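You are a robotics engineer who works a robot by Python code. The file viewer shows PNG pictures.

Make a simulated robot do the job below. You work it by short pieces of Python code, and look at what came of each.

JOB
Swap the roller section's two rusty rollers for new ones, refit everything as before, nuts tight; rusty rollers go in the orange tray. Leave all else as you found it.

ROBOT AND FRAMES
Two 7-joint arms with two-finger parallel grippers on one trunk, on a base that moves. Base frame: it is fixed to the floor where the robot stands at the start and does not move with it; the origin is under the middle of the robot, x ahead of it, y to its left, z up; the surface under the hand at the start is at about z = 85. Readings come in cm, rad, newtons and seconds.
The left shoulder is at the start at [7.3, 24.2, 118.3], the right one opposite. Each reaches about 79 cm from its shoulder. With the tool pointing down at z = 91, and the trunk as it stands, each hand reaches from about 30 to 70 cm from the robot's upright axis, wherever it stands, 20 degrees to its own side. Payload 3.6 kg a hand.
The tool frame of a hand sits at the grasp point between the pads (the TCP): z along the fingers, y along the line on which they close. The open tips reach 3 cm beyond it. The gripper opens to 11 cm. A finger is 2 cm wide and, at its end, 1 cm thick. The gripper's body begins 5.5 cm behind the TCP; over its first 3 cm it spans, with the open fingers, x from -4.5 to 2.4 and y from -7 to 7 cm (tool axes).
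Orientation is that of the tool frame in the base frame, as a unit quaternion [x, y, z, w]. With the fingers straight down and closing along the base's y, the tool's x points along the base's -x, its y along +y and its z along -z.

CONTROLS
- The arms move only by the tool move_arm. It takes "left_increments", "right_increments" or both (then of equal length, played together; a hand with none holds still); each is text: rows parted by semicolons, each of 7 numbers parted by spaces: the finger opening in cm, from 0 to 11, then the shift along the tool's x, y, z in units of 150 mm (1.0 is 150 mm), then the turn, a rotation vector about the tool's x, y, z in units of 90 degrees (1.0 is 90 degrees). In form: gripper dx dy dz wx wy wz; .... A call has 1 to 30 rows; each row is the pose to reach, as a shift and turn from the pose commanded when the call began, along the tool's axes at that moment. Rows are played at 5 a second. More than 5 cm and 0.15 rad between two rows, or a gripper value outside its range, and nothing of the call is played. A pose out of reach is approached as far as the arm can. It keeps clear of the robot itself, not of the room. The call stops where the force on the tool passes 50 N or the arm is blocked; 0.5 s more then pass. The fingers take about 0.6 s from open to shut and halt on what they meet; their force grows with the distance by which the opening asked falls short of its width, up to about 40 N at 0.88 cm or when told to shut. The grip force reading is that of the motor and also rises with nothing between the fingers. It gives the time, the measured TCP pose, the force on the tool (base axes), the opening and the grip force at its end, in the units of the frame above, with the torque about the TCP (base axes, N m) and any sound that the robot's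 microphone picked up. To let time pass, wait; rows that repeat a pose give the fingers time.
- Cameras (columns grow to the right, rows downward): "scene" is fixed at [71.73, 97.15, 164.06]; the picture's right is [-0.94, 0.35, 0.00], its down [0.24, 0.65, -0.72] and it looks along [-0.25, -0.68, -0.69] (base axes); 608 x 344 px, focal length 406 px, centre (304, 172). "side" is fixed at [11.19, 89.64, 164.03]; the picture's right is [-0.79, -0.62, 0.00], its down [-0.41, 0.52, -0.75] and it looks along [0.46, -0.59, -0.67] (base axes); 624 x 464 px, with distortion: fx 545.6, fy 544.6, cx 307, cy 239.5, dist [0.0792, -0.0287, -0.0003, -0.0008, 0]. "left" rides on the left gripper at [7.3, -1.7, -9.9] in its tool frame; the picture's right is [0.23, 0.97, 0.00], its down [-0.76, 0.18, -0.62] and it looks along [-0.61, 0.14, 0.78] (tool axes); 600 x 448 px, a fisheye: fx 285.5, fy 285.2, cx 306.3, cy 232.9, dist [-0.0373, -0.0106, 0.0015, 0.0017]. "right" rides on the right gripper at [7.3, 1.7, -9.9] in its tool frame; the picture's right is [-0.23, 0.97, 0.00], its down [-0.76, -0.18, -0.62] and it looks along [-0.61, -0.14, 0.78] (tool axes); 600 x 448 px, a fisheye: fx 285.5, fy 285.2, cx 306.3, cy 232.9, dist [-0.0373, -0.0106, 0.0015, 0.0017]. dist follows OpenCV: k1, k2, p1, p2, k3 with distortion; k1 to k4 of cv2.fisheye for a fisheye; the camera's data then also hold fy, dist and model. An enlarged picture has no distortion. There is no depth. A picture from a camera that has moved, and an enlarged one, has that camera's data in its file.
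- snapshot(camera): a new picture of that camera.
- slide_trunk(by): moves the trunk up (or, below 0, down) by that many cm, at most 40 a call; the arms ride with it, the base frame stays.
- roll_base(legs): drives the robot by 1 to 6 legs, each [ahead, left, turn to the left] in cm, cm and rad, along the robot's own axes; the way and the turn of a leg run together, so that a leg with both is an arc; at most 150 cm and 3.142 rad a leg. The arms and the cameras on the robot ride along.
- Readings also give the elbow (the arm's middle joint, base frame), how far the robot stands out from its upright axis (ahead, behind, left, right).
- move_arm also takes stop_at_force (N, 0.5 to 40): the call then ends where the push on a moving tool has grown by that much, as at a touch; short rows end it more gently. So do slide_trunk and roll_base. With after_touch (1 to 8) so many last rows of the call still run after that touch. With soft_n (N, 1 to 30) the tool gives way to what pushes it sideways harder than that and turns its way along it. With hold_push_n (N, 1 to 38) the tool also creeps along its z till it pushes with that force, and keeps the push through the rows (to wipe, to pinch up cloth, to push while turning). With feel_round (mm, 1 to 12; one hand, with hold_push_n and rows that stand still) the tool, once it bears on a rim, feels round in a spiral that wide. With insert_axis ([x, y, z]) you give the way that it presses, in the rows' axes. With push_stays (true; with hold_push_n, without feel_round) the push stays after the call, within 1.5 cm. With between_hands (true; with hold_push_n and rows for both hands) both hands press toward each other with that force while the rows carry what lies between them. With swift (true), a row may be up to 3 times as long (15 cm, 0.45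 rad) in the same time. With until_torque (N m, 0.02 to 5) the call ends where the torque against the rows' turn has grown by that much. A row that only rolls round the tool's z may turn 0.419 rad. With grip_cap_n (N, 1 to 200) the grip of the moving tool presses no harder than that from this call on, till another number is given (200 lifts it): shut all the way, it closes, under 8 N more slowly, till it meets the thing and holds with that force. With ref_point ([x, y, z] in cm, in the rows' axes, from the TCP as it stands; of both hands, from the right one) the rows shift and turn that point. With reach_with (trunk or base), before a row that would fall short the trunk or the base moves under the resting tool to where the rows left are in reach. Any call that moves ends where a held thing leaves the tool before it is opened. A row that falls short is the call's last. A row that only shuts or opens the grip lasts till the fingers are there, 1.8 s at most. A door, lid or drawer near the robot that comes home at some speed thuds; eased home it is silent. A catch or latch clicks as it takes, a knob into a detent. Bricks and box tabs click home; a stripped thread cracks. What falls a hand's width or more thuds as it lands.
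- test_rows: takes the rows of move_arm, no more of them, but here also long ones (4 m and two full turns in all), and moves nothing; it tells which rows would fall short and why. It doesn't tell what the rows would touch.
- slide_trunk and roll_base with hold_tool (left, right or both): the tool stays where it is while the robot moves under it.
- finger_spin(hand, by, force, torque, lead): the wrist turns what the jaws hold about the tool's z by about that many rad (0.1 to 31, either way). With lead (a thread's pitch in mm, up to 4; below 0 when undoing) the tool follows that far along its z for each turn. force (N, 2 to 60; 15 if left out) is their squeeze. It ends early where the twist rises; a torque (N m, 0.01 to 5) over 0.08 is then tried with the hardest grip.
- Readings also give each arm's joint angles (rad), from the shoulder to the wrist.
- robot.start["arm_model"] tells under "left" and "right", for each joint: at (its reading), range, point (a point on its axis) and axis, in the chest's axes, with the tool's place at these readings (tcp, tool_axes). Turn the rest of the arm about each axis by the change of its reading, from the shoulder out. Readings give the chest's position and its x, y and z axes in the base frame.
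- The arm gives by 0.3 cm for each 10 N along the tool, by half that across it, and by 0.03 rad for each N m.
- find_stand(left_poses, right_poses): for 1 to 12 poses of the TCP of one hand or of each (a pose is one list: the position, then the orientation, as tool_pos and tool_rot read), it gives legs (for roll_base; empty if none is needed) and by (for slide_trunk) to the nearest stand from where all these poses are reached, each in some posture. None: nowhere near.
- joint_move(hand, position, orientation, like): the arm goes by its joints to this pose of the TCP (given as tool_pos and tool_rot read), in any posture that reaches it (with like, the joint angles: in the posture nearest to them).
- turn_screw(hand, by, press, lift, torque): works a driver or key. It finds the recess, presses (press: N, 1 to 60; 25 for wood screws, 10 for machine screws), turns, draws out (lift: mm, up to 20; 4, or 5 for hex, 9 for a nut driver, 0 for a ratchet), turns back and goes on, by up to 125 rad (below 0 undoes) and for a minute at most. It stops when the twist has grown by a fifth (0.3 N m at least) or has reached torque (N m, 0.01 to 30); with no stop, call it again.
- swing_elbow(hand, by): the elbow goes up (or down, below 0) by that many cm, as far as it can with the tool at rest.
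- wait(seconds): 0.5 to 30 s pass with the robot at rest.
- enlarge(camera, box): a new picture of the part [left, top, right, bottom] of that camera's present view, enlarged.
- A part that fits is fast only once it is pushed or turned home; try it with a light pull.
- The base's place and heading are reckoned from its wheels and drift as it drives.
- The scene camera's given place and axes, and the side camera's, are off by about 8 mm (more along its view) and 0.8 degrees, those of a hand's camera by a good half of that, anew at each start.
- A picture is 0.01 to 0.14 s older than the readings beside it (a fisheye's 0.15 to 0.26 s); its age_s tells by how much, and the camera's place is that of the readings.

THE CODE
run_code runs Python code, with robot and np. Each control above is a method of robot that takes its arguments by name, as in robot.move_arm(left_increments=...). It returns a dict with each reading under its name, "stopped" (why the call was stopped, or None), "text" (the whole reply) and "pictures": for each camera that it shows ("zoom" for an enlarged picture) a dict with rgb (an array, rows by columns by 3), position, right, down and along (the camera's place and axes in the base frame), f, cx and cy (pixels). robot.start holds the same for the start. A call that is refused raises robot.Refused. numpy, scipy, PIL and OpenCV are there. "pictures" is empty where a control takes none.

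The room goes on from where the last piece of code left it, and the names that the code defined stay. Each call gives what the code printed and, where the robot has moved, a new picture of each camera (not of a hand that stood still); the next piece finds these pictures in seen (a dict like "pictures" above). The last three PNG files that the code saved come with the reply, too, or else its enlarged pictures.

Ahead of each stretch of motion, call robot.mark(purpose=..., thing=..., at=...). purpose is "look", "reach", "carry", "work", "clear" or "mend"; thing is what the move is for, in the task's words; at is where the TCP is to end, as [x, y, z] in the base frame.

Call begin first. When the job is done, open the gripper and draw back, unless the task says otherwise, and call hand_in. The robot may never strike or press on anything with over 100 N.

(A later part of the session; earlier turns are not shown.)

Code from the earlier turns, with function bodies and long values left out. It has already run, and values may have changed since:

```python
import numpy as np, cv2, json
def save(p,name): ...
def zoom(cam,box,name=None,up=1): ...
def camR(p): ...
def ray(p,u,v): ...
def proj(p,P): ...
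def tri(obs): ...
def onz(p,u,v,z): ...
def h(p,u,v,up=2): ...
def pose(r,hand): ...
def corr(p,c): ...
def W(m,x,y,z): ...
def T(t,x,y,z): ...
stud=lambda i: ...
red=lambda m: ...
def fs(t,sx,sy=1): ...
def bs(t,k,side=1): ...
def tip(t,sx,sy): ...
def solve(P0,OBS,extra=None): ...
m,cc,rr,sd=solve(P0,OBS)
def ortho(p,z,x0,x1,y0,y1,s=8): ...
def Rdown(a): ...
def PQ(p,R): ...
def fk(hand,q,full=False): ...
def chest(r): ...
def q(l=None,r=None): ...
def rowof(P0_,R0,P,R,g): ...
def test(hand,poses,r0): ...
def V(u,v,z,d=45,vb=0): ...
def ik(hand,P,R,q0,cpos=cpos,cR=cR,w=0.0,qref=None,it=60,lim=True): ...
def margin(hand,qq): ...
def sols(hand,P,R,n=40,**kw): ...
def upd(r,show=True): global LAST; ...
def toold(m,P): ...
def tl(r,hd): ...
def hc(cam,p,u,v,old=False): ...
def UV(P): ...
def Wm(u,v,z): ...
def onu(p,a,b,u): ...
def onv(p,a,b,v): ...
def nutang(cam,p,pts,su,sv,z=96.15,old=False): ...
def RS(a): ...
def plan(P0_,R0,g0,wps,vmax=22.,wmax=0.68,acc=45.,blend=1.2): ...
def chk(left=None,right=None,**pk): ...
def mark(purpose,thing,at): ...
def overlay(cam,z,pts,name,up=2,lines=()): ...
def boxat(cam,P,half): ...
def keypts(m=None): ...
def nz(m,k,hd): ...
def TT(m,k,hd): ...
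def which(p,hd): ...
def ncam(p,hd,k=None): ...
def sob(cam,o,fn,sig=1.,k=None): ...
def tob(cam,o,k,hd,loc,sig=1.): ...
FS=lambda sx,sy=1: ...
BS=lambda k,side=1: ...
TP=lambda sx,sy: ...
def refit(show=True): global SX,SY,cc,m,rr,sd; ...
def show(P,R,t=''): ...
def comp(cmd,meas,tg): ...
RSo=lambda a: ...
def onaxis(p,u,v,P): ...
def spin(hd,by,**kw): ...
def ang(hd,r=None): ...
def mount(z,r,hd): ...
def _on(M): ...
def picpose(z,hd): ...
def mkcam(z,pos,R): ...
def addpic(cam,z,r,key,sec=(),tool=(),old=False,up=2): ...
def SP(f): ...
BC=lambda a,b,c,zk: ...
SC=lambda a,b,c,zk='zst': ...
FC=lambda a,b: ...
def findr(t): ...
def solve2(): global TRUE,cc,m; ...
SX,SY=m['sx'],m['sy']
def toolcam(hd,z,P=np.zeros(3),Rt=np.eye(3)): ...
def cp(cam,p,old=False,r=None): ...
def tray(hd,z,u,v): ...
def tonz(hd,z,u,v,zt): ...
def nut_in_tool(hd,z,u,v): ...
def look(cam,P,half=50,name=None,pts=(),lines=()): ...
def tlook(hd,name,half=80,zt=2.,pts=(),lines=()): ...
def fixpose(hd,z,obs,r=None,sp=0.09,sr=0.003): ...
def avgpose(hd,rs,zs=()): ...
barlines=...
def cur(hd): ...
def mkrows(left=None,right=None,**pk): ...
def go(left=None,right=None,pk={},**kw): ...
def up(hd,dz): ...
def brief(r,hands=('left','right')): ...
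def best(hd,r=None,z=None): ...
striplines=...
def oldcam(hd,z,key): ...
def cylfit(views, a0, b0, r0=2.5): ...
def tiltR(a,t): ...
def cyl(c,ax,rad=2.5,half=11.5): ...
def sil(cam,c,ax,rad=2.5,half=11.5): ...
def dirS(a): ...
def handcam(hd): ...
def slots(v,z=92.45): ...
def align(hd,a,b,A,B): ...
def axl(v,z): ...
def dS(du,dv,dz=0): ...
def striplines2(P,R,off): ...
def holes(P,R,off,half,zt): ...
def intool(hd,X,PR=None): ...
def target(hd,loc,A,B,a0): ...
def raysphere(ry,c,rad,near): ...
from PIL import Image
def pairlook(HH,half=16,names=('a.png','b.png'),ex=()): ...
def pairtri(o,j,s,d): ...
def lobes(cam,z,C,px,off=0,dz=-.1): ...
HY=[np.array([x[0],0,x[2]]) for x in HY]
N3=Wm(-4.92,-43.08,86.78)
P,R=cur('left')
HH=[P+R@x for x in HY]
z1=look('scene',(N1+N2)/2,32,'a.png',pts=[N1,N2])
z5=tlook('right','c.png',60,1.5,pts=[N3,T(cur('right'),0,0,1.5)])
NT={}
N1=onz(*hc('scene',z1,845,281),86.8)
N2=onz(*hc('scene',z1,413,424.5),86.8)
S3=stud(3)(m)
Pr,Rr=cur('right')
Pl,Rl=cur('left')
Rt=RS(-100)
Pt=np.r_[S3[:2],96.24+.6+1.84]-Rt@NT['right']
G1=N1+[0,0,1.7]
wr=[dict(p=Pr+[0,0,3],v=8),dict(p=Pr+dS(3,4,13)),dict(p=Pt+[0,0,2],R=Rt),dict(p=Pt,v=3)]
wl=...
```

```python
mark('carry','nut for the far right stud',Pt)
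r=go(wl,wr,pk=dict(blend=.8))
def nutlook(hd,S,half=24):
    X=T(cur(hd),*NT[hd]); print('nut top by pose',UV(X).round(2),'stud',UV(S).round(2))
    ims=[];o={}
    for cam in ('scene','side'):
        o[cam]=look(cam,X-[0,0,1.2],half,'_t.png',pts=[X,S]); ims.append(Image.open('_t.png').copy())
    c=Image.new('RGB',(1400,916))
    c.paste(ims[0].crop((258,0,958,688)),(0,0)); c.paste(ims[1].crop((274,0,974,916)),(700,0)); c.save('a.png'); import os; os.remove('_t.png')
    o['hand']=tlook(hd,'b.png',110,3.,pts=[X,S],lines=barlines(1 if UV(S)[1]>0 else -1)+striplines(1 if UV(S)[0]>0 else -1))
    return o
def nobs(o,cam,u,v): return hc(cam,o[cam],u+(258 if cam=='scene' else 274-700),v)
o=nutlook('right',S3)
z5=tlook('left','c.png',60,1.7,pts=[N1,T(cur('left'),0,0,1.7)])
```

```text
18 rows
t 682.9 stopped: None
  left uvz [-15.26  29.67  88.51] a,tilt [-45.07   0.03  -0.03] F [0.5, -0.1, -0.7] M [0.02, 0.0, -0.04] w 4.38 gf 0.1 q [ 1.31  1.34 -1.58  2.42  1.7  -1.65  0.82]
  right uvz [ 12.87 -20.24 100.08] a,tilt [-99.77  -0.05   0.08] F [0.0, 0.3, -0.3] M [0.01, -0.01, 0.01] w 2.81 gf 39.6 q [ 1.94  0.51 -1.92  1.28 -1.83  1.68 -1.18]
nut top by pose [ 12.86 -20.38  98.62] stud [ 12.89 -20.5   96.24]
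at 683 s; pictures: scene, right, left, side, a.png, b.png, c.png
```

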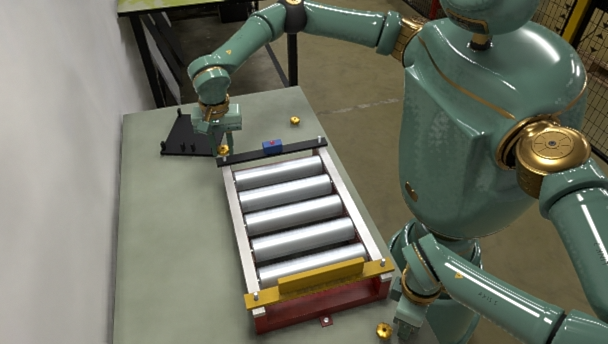

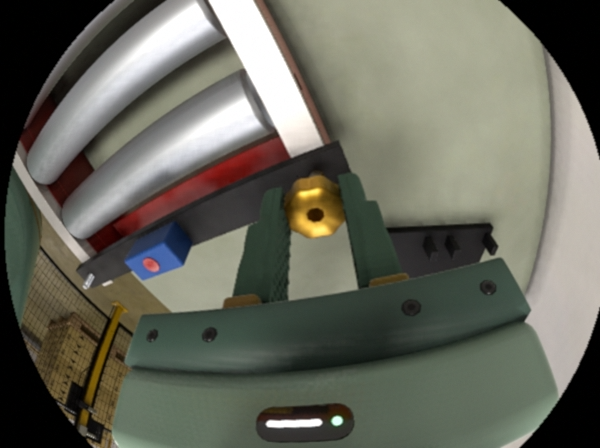

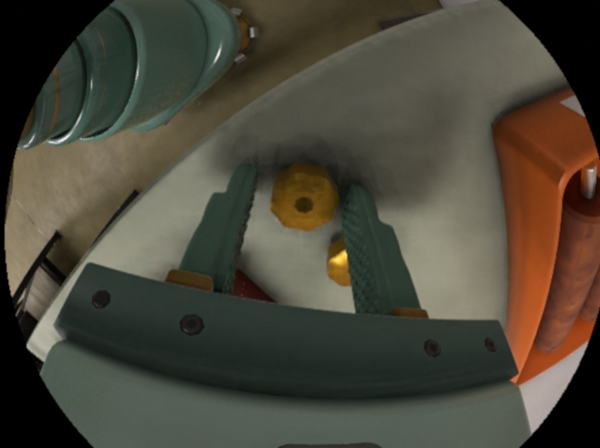

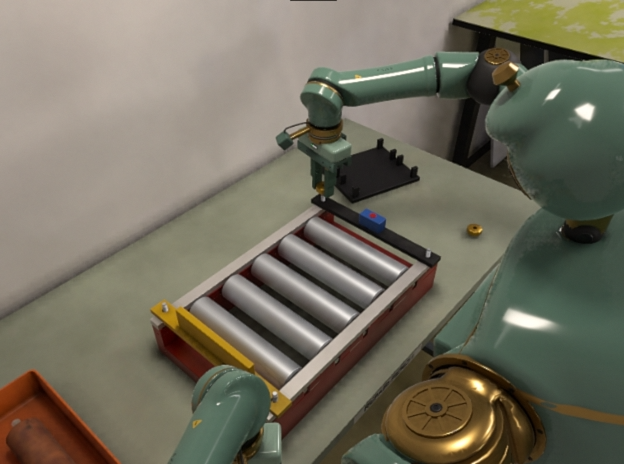

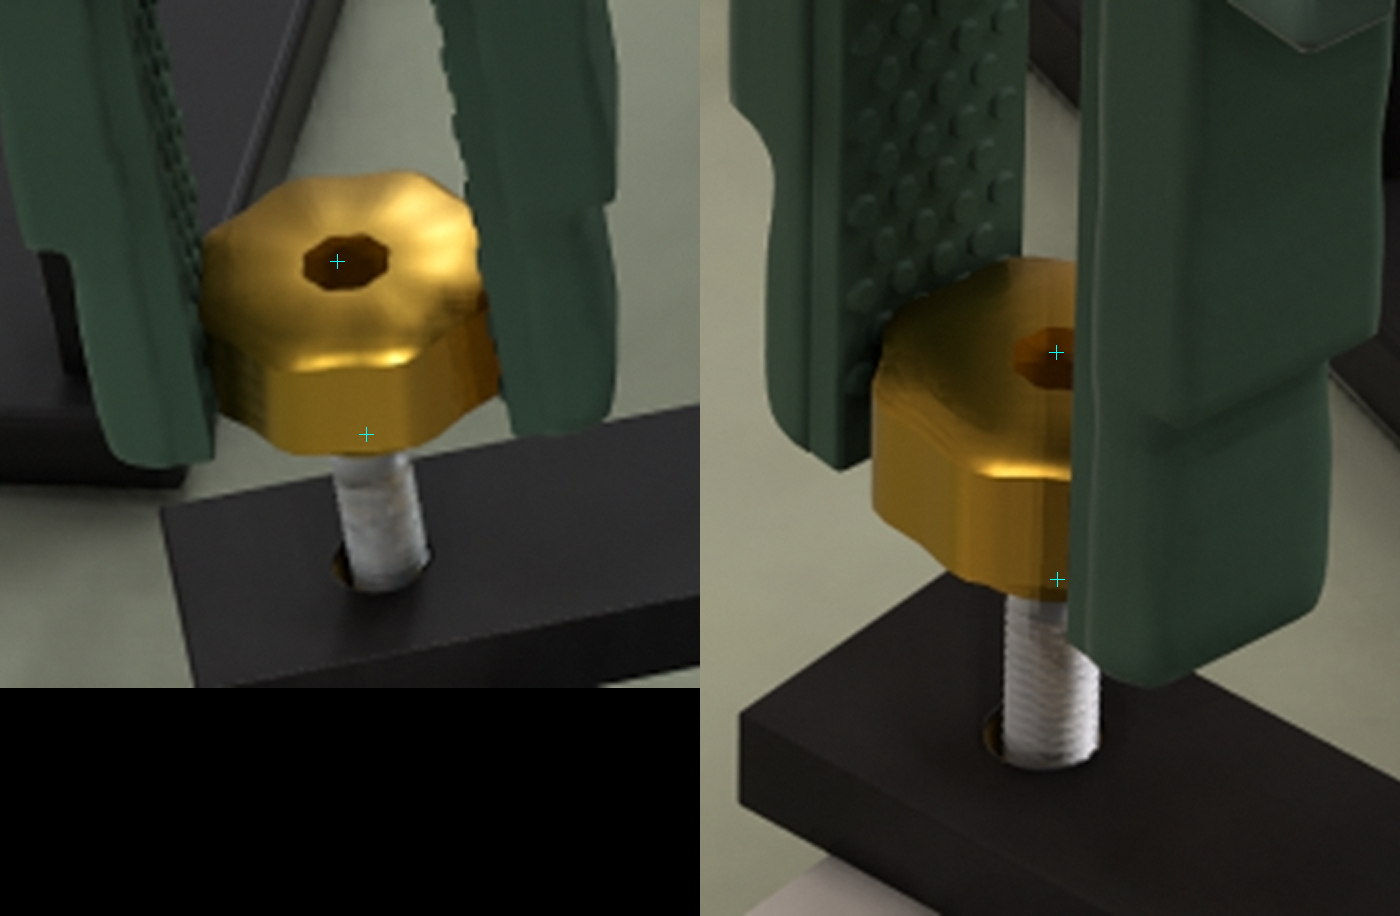

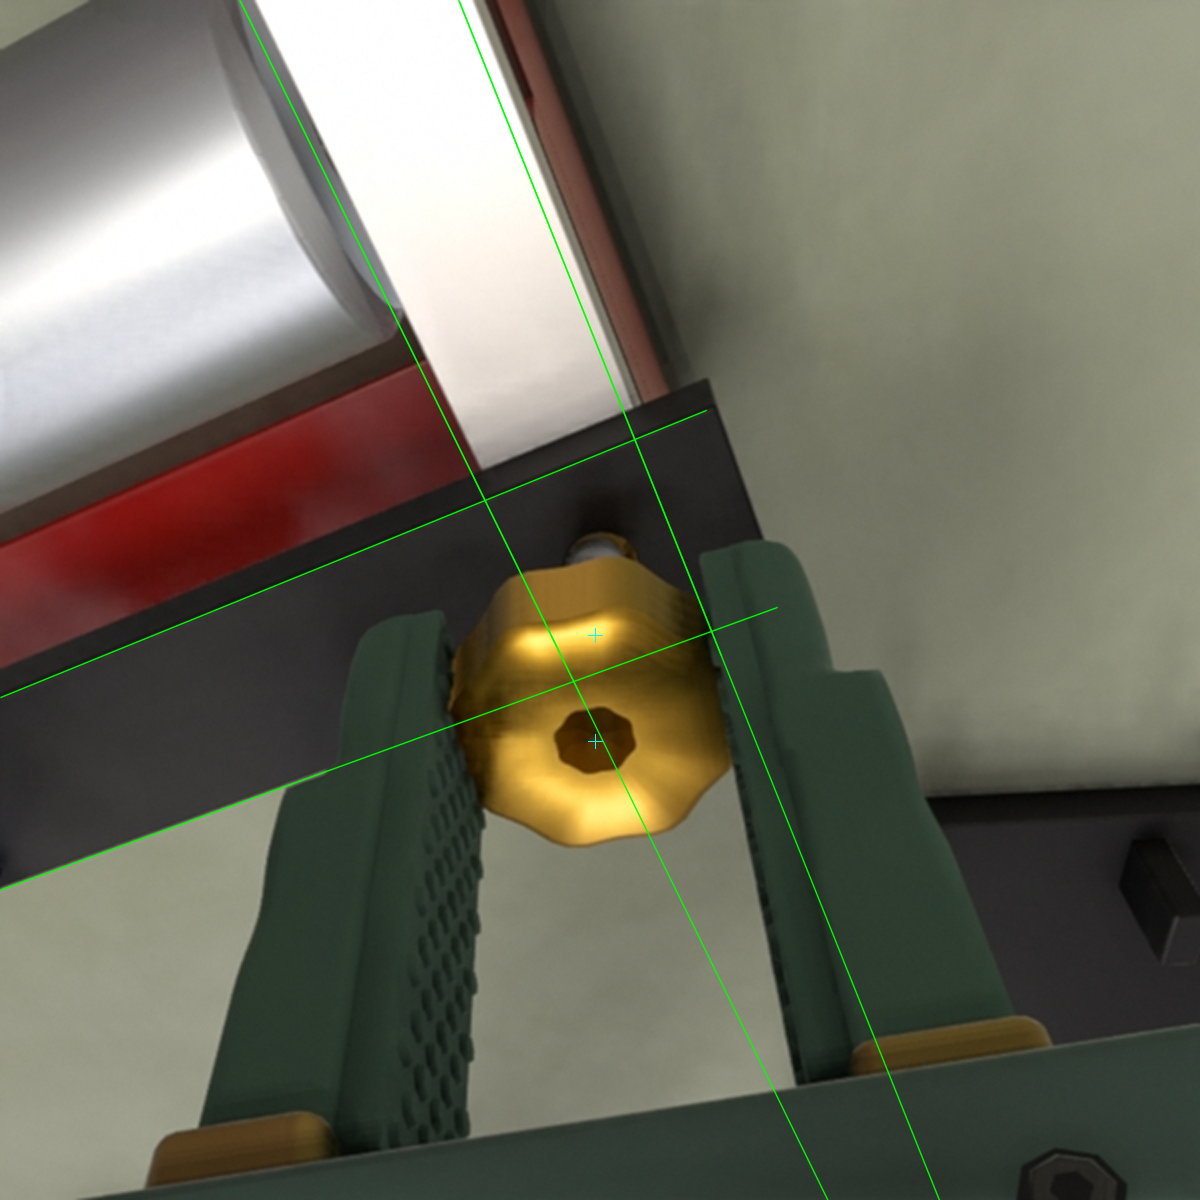

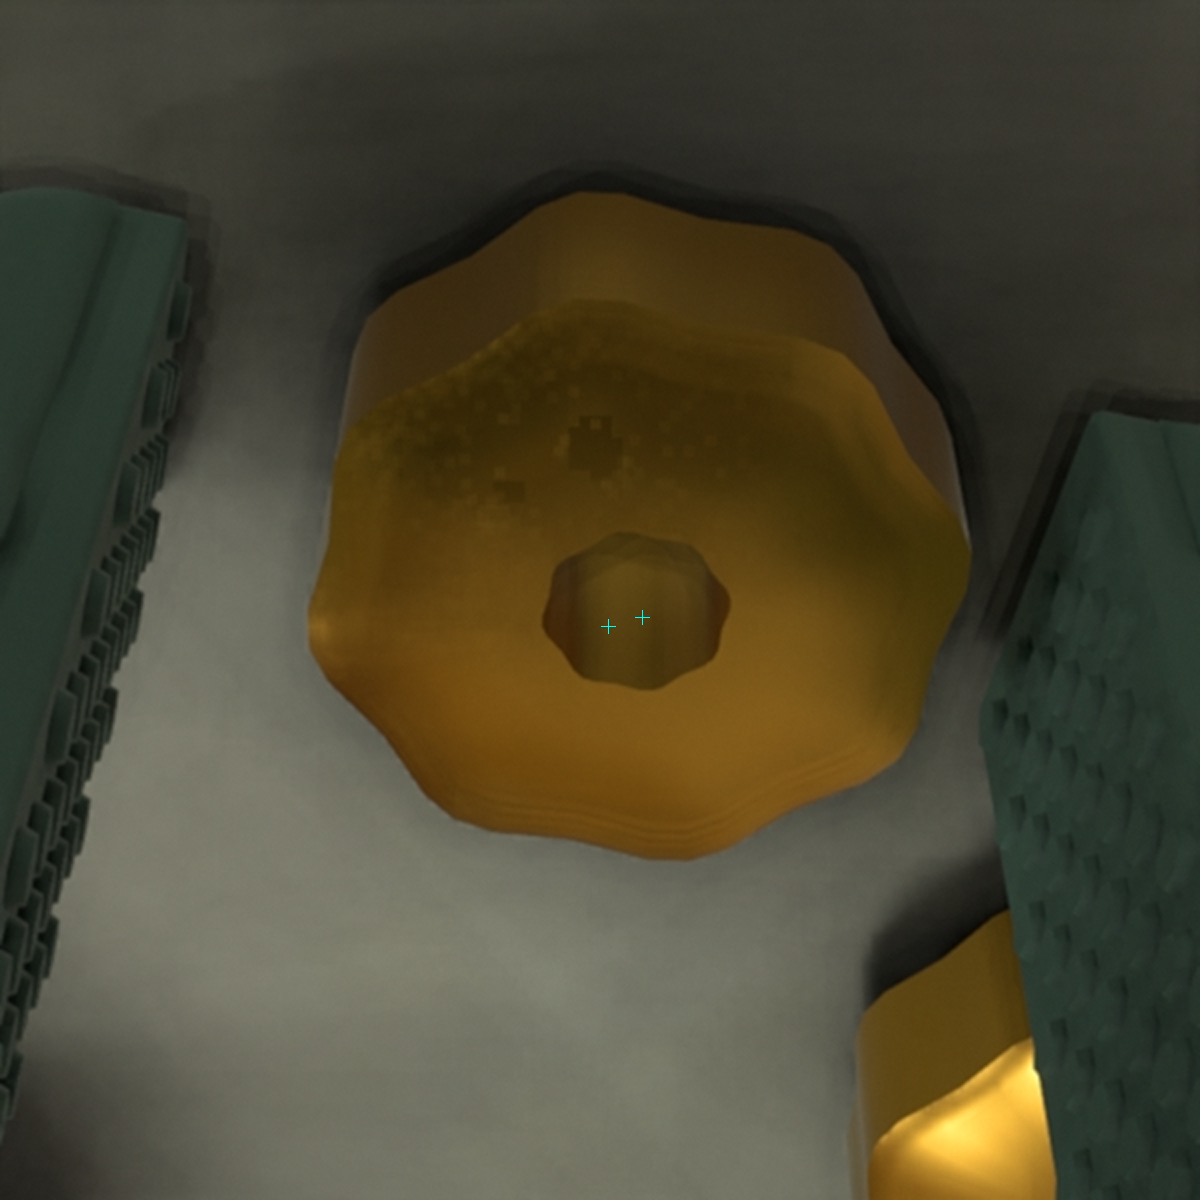

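```python
X,e=tri([nobs(o,'scene',346,262.5),nobs(o,'side',1060,358)]); print(UV(X).round(2),e, UV(onz(*nobs(o,'scene',346,262.5),98.62)).round(2))
print(intool('left',N1).round(2), tonz('left',z5,636.5,611.5,1.71).round(2))
```

```text
[ 12.78 -20.34  98.62] [0.0, 0.0] [ 12.78 -20.33  98.62]
[0.08 0.15 1.71] [0.1  0.11 1.71]
at 683 s; pictures: none, as the robot has not moved
```

```python
Pr,Rr=cur('right'); Pl,Rl=cur('left')
mark('carry','nut for the far right stud',Pr+dS(.1,-.14,-1.7))
r=go([dict(p=T((Pl,Rl),.06,.11,.22),R=RS(-44.3),g=3.5,v=1,hold=1),dict(g=0,hold=2)],[dict(p=Pr+dS(.09,-.13,-.35),v=.6)])
o=nutlook('right',S3)
z5=tlook('left','c.png',60,1.5,pts=[N1,T(cur('left'),0,0,1.5)])
```

```text
6 rows
t 684.3 stopped: None
  left uvz [-15.23  29.88  88.38] a,tilt [-44.24   0.06  -0.14] F [0.23, -0.49, 0.58] M [-0.02, -0.04, 0.0] w 2.78 gf 39.8 q [ 1.31  1.34 -1.58  2.42  1.69 -1.64  0.83]
  right uvz [ 12.96 -20.46  99.81] a,tilt [-99.76  -0.02   0.16] F [0.18, -0.37, -0.72] M [0.02, 0.0, 0.01] w 2.81 gf 39.6 q [ 1.93  0.51 -1.92  1.28 -1.83  1.67 -1.19]
nut top by pose [ 12.96 -20.6   98.35] stud [ 12.89 -20.5   96.24]
at 684 s; pictures: scene, left, side, a.png, b.png, c.png
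```

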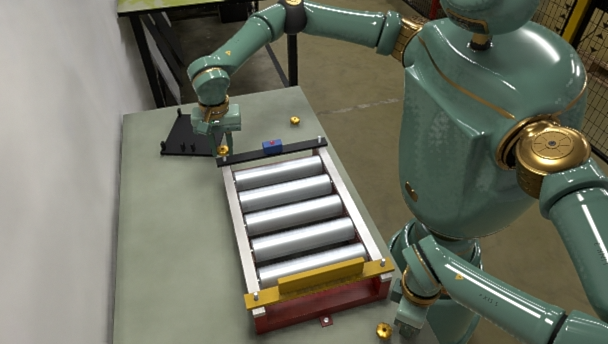

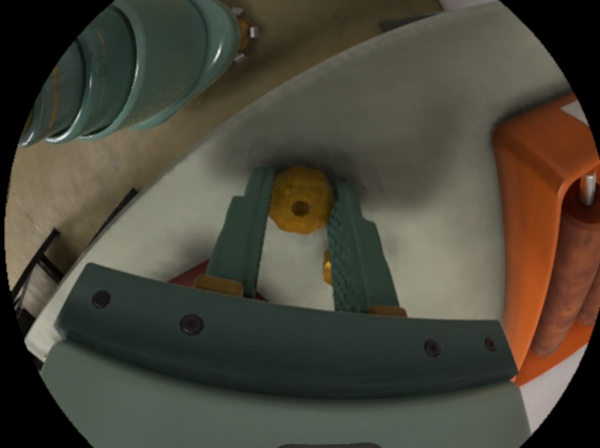

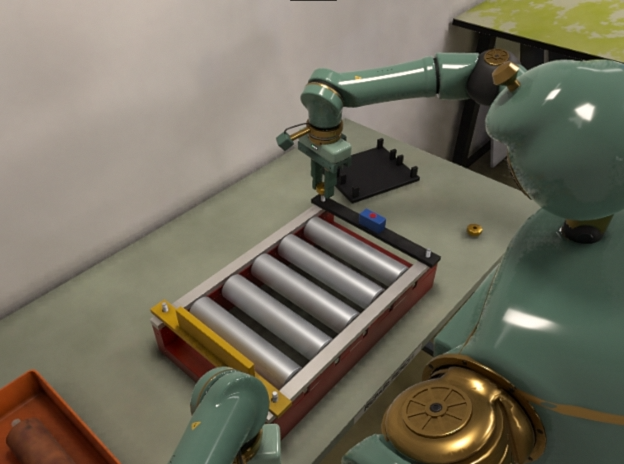

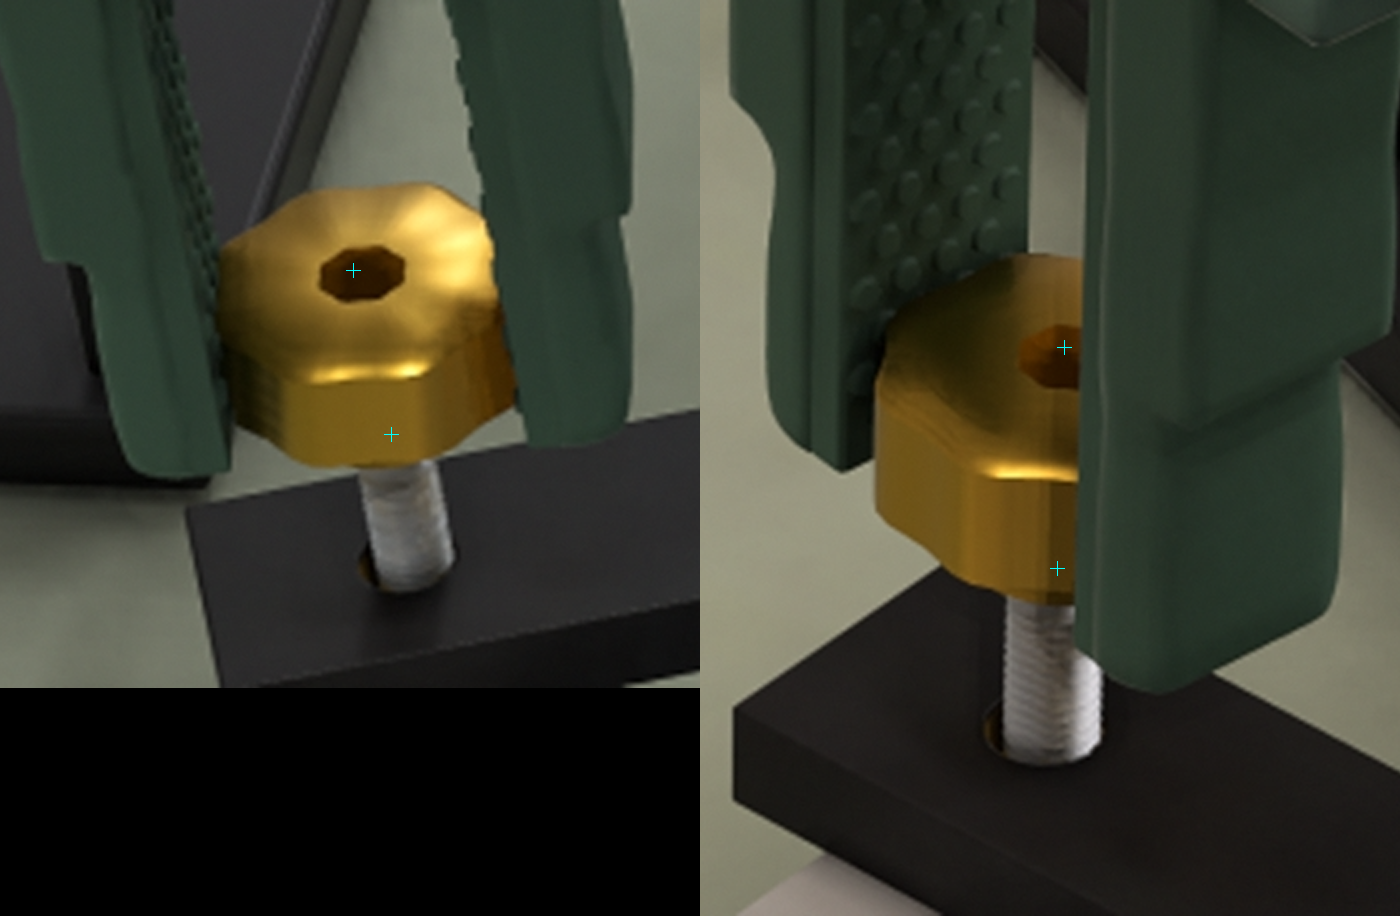

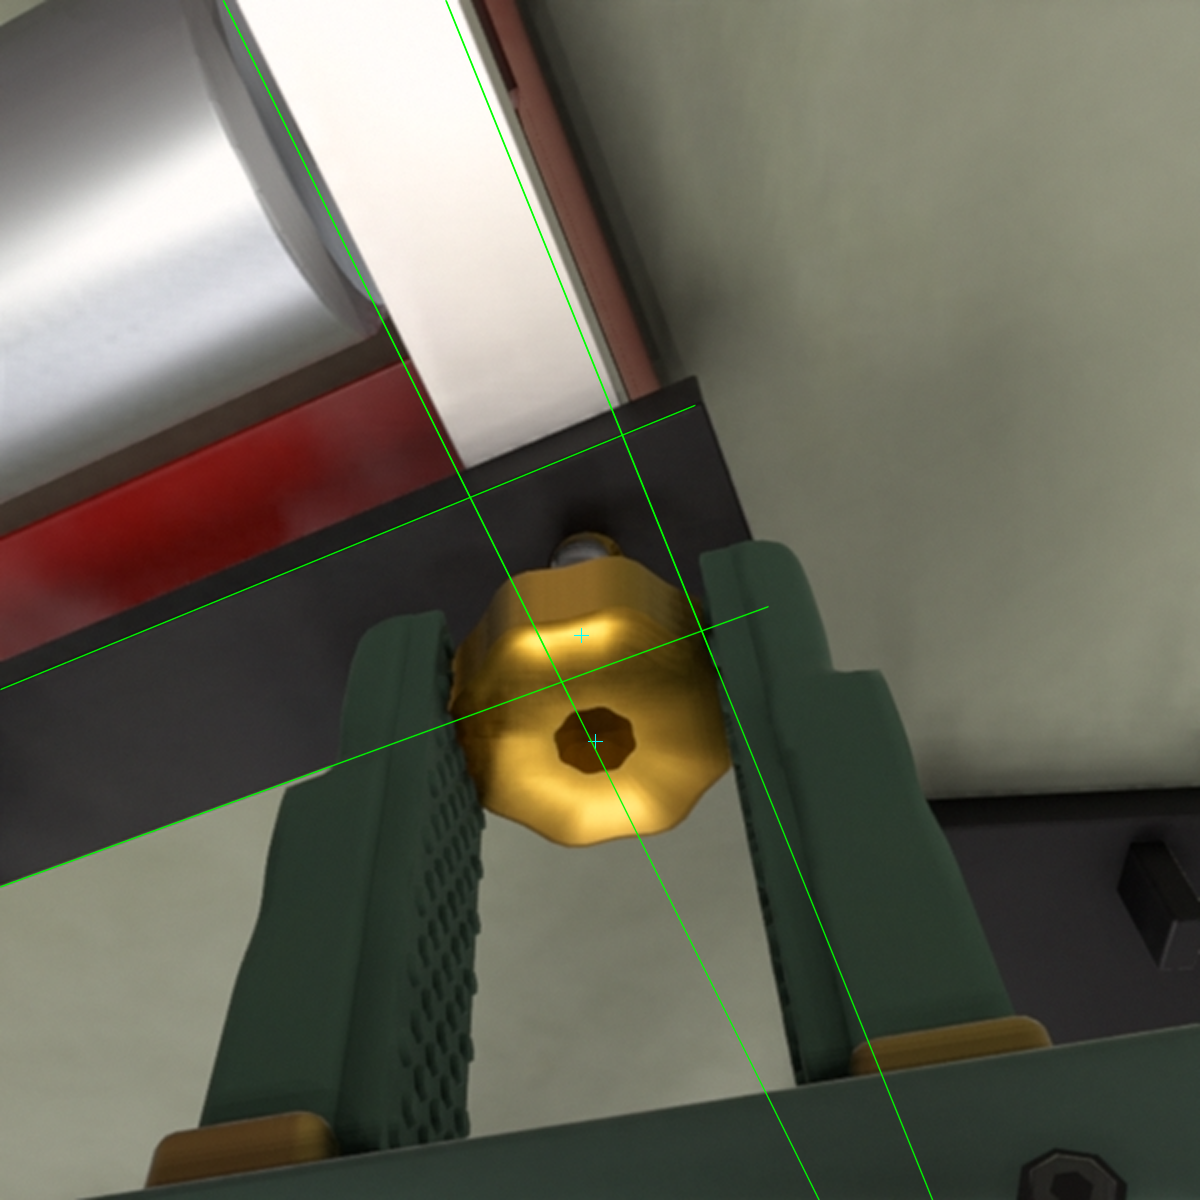

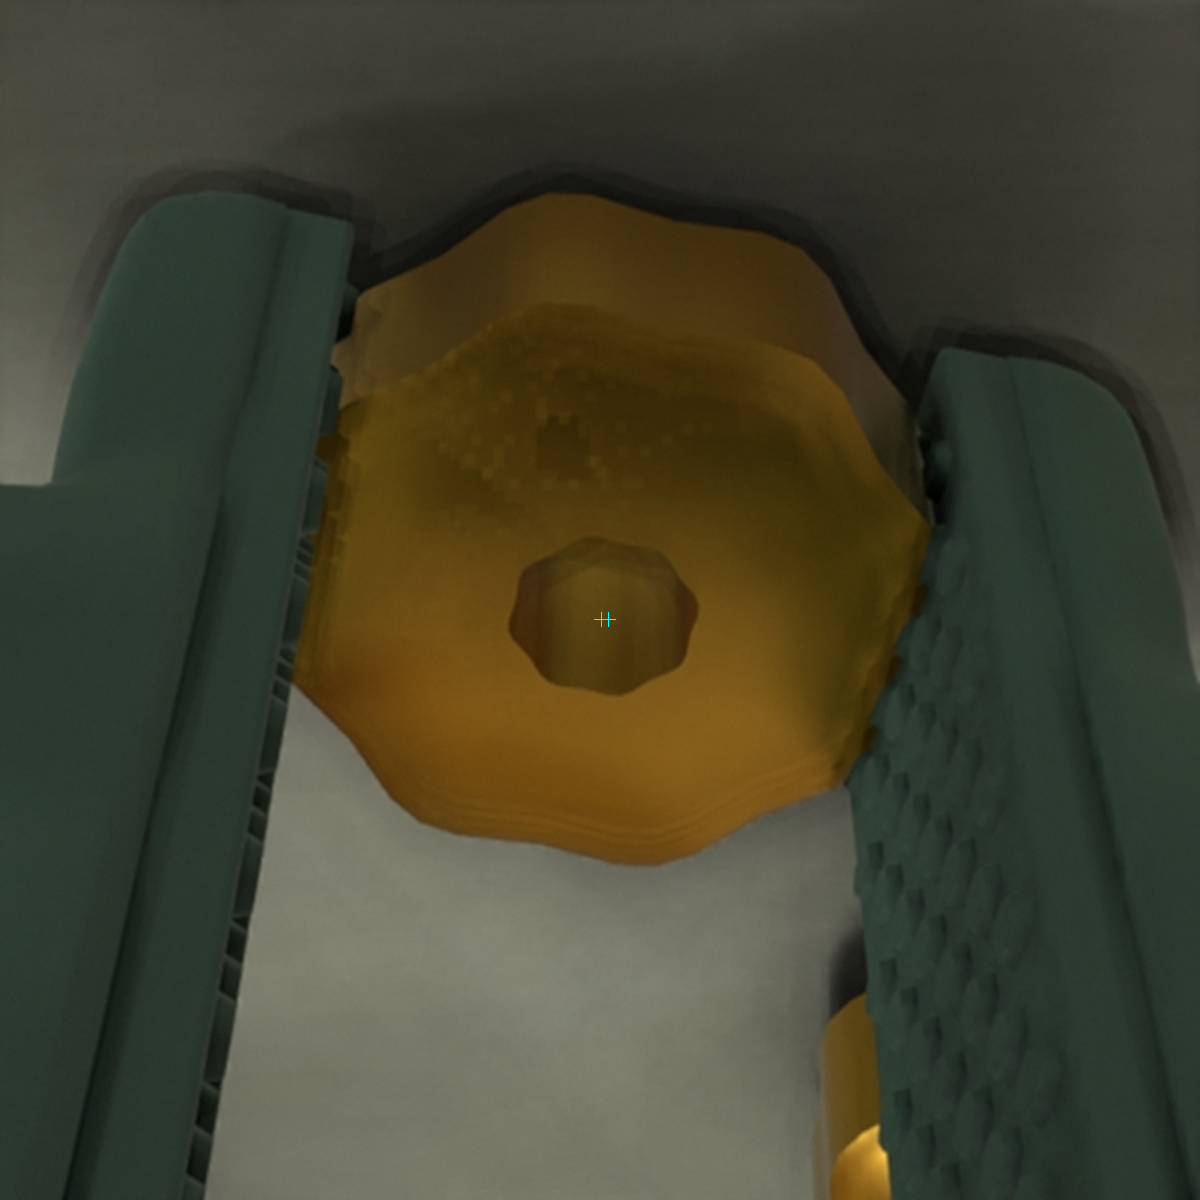

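```python
NT['left']=tonz('left',z5,604,615.5,1.55); print(NT['left'].round(2))
X,e=tri([nobs(o,'scene',362.5,273.5),nobs(o,'side',1065.5,356)]); print(UV(X).round(2),e)
d=S3-X; d[2]=0; print(d.round(2))
if np.linalg.norm(d)<.09:
    Pr,Rr=cur('right'); dz=96.93-X[2]-.25
    r=go(None,[dict(p=Pr+.6*d+[0,0,dz],v=1.2)],stop_at_force=5)
    o=nutlook('right',S3)
```

```text
[-0.02 -0.01  1.55]
[ 12.88 -20.53  98.34] [0.0, 0.0]
[0.02 0.03 0.  ]
8 rows
t 686.7 stopped: stopped in row 8 (right hand): the force on the tool changed by as much as was asked; the commanded pose now lies on the row's line, as far along as the tool got
  right uvz [ 12.95 -20.37  98.47] a,tilt [-99.78  -0.07   0.  ] F [-0.1, 0.5, 1.8] M [0.02, 0.05, 0.01] w 2.81 gf 40.2 q [ 1.91  0.51 -1.92  1.27 -1.83  1.65 -1.17]
  > stopped in row 8 (right hand): the force on the tool changed by as much as was asked; the commanded pose now lies on the row's line, as far along as the tool got
nut top by pose [ 12.94 -20.51  97.01] stud [ 12.89 -20.5   96.24]
at 687 s; pictures: scene, right, side, a.png, b.png
```

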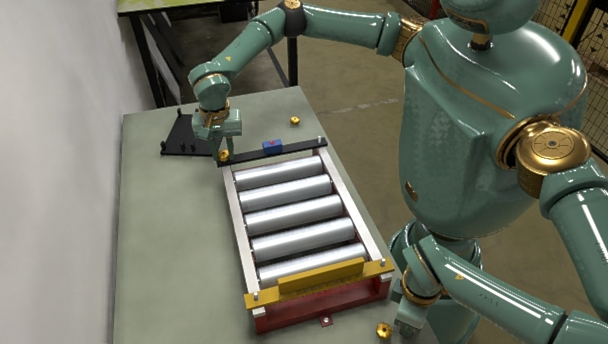

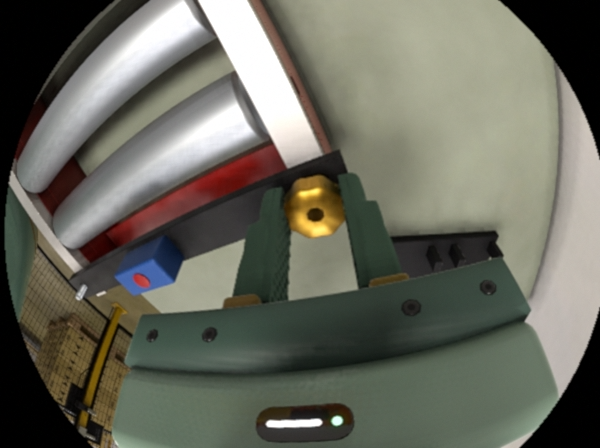

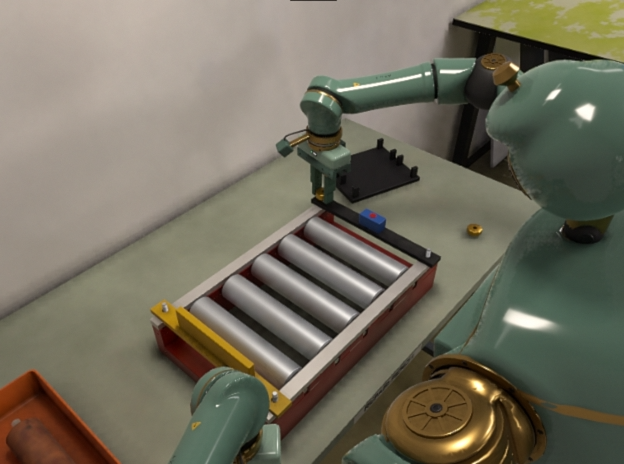

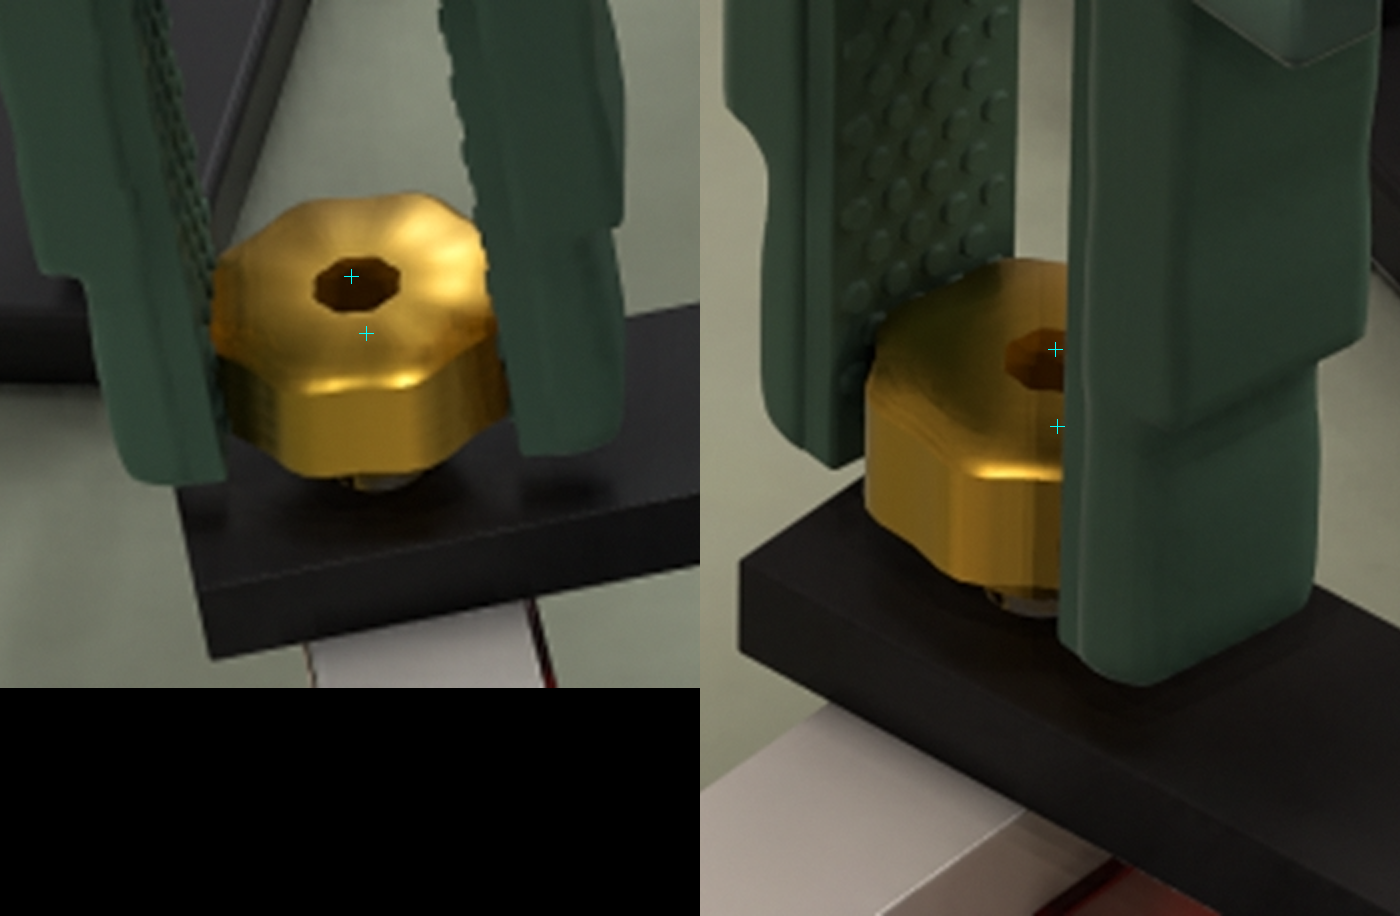

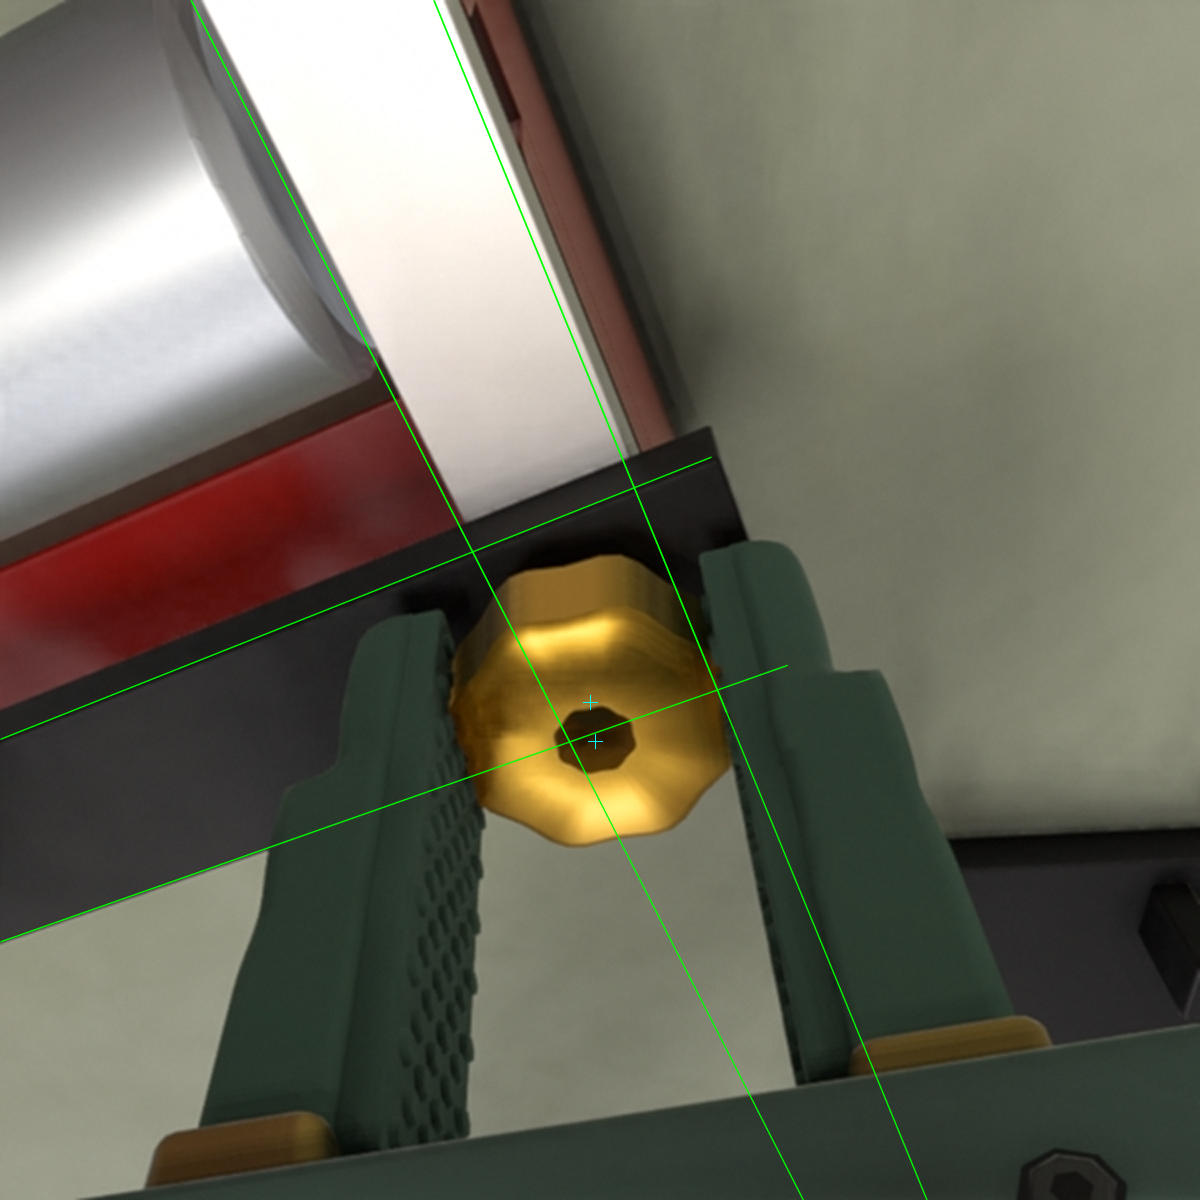

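```python
mark('work','nut on the far right stud',cur('right')[0]-[0,0,.48])
r=spin('right',31,force=15,lead=1.25,torque=1.0); print(r['text'][:700])
o=nutlook('right',S3)
```

```text
t 746.1 stopped: None
  right uvz [ 12.94 -20.59  98.09] a,tilt [19.93  0.77 -0.12] F [-0.93, -0.11, -0.11] M [0.01, 0.0, 0.01] w 4.44 gf 0.1 q [ 1.69  0.54 -1.54  1.26 -2.23  1.93  2.9 ]
  > fingers rolled: 19.897
  > strokes: 7
wall 120
time: 746.1
left_tool_pos: [39.94, 69.09, 88.39]
left_tool_rot: [0.403, 0.915, -0.001, -0.001]
left_contact_force: [-0.4, -0.2, 0.2]
left_mean force: [-0.13, 0.2, 0.68]
left_moment: [-0.02, -0.02, 0.02]
left_gripper_width: 2.78
left_finger_force: 40.3
left_joint angles: [1.307, 1.34, -1.578, 2.417, 1.693, -1.644, 0.826]
left_elbow: [26.38, 93.55, 114.44]
right_tool_pos: [65.12, 17.14, 98.13]
right_tool_rot: [-0.144, 0.99, -0.002, -0.006]
right_contact_force: [0.1, -0.1, 0.1]
right_mean force: [-0.93, -0.11, -0.11]
right_moment: [0.01, 0.0, 0.01]
right_gripper_width: 4.44
right_finger_force: 0.1
right_joint angles: [1.686, 0.538, -1.541, 1.264, -2.229, 1.934, 2.901]
right_elbow: [40.88, 1.37,
nut top by pose [ 13.05 -20.54  96.63] stud [ 12.89 -20.5   96.24]
at 746 s; pictures: scene, right, side, a.png, b.png
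```

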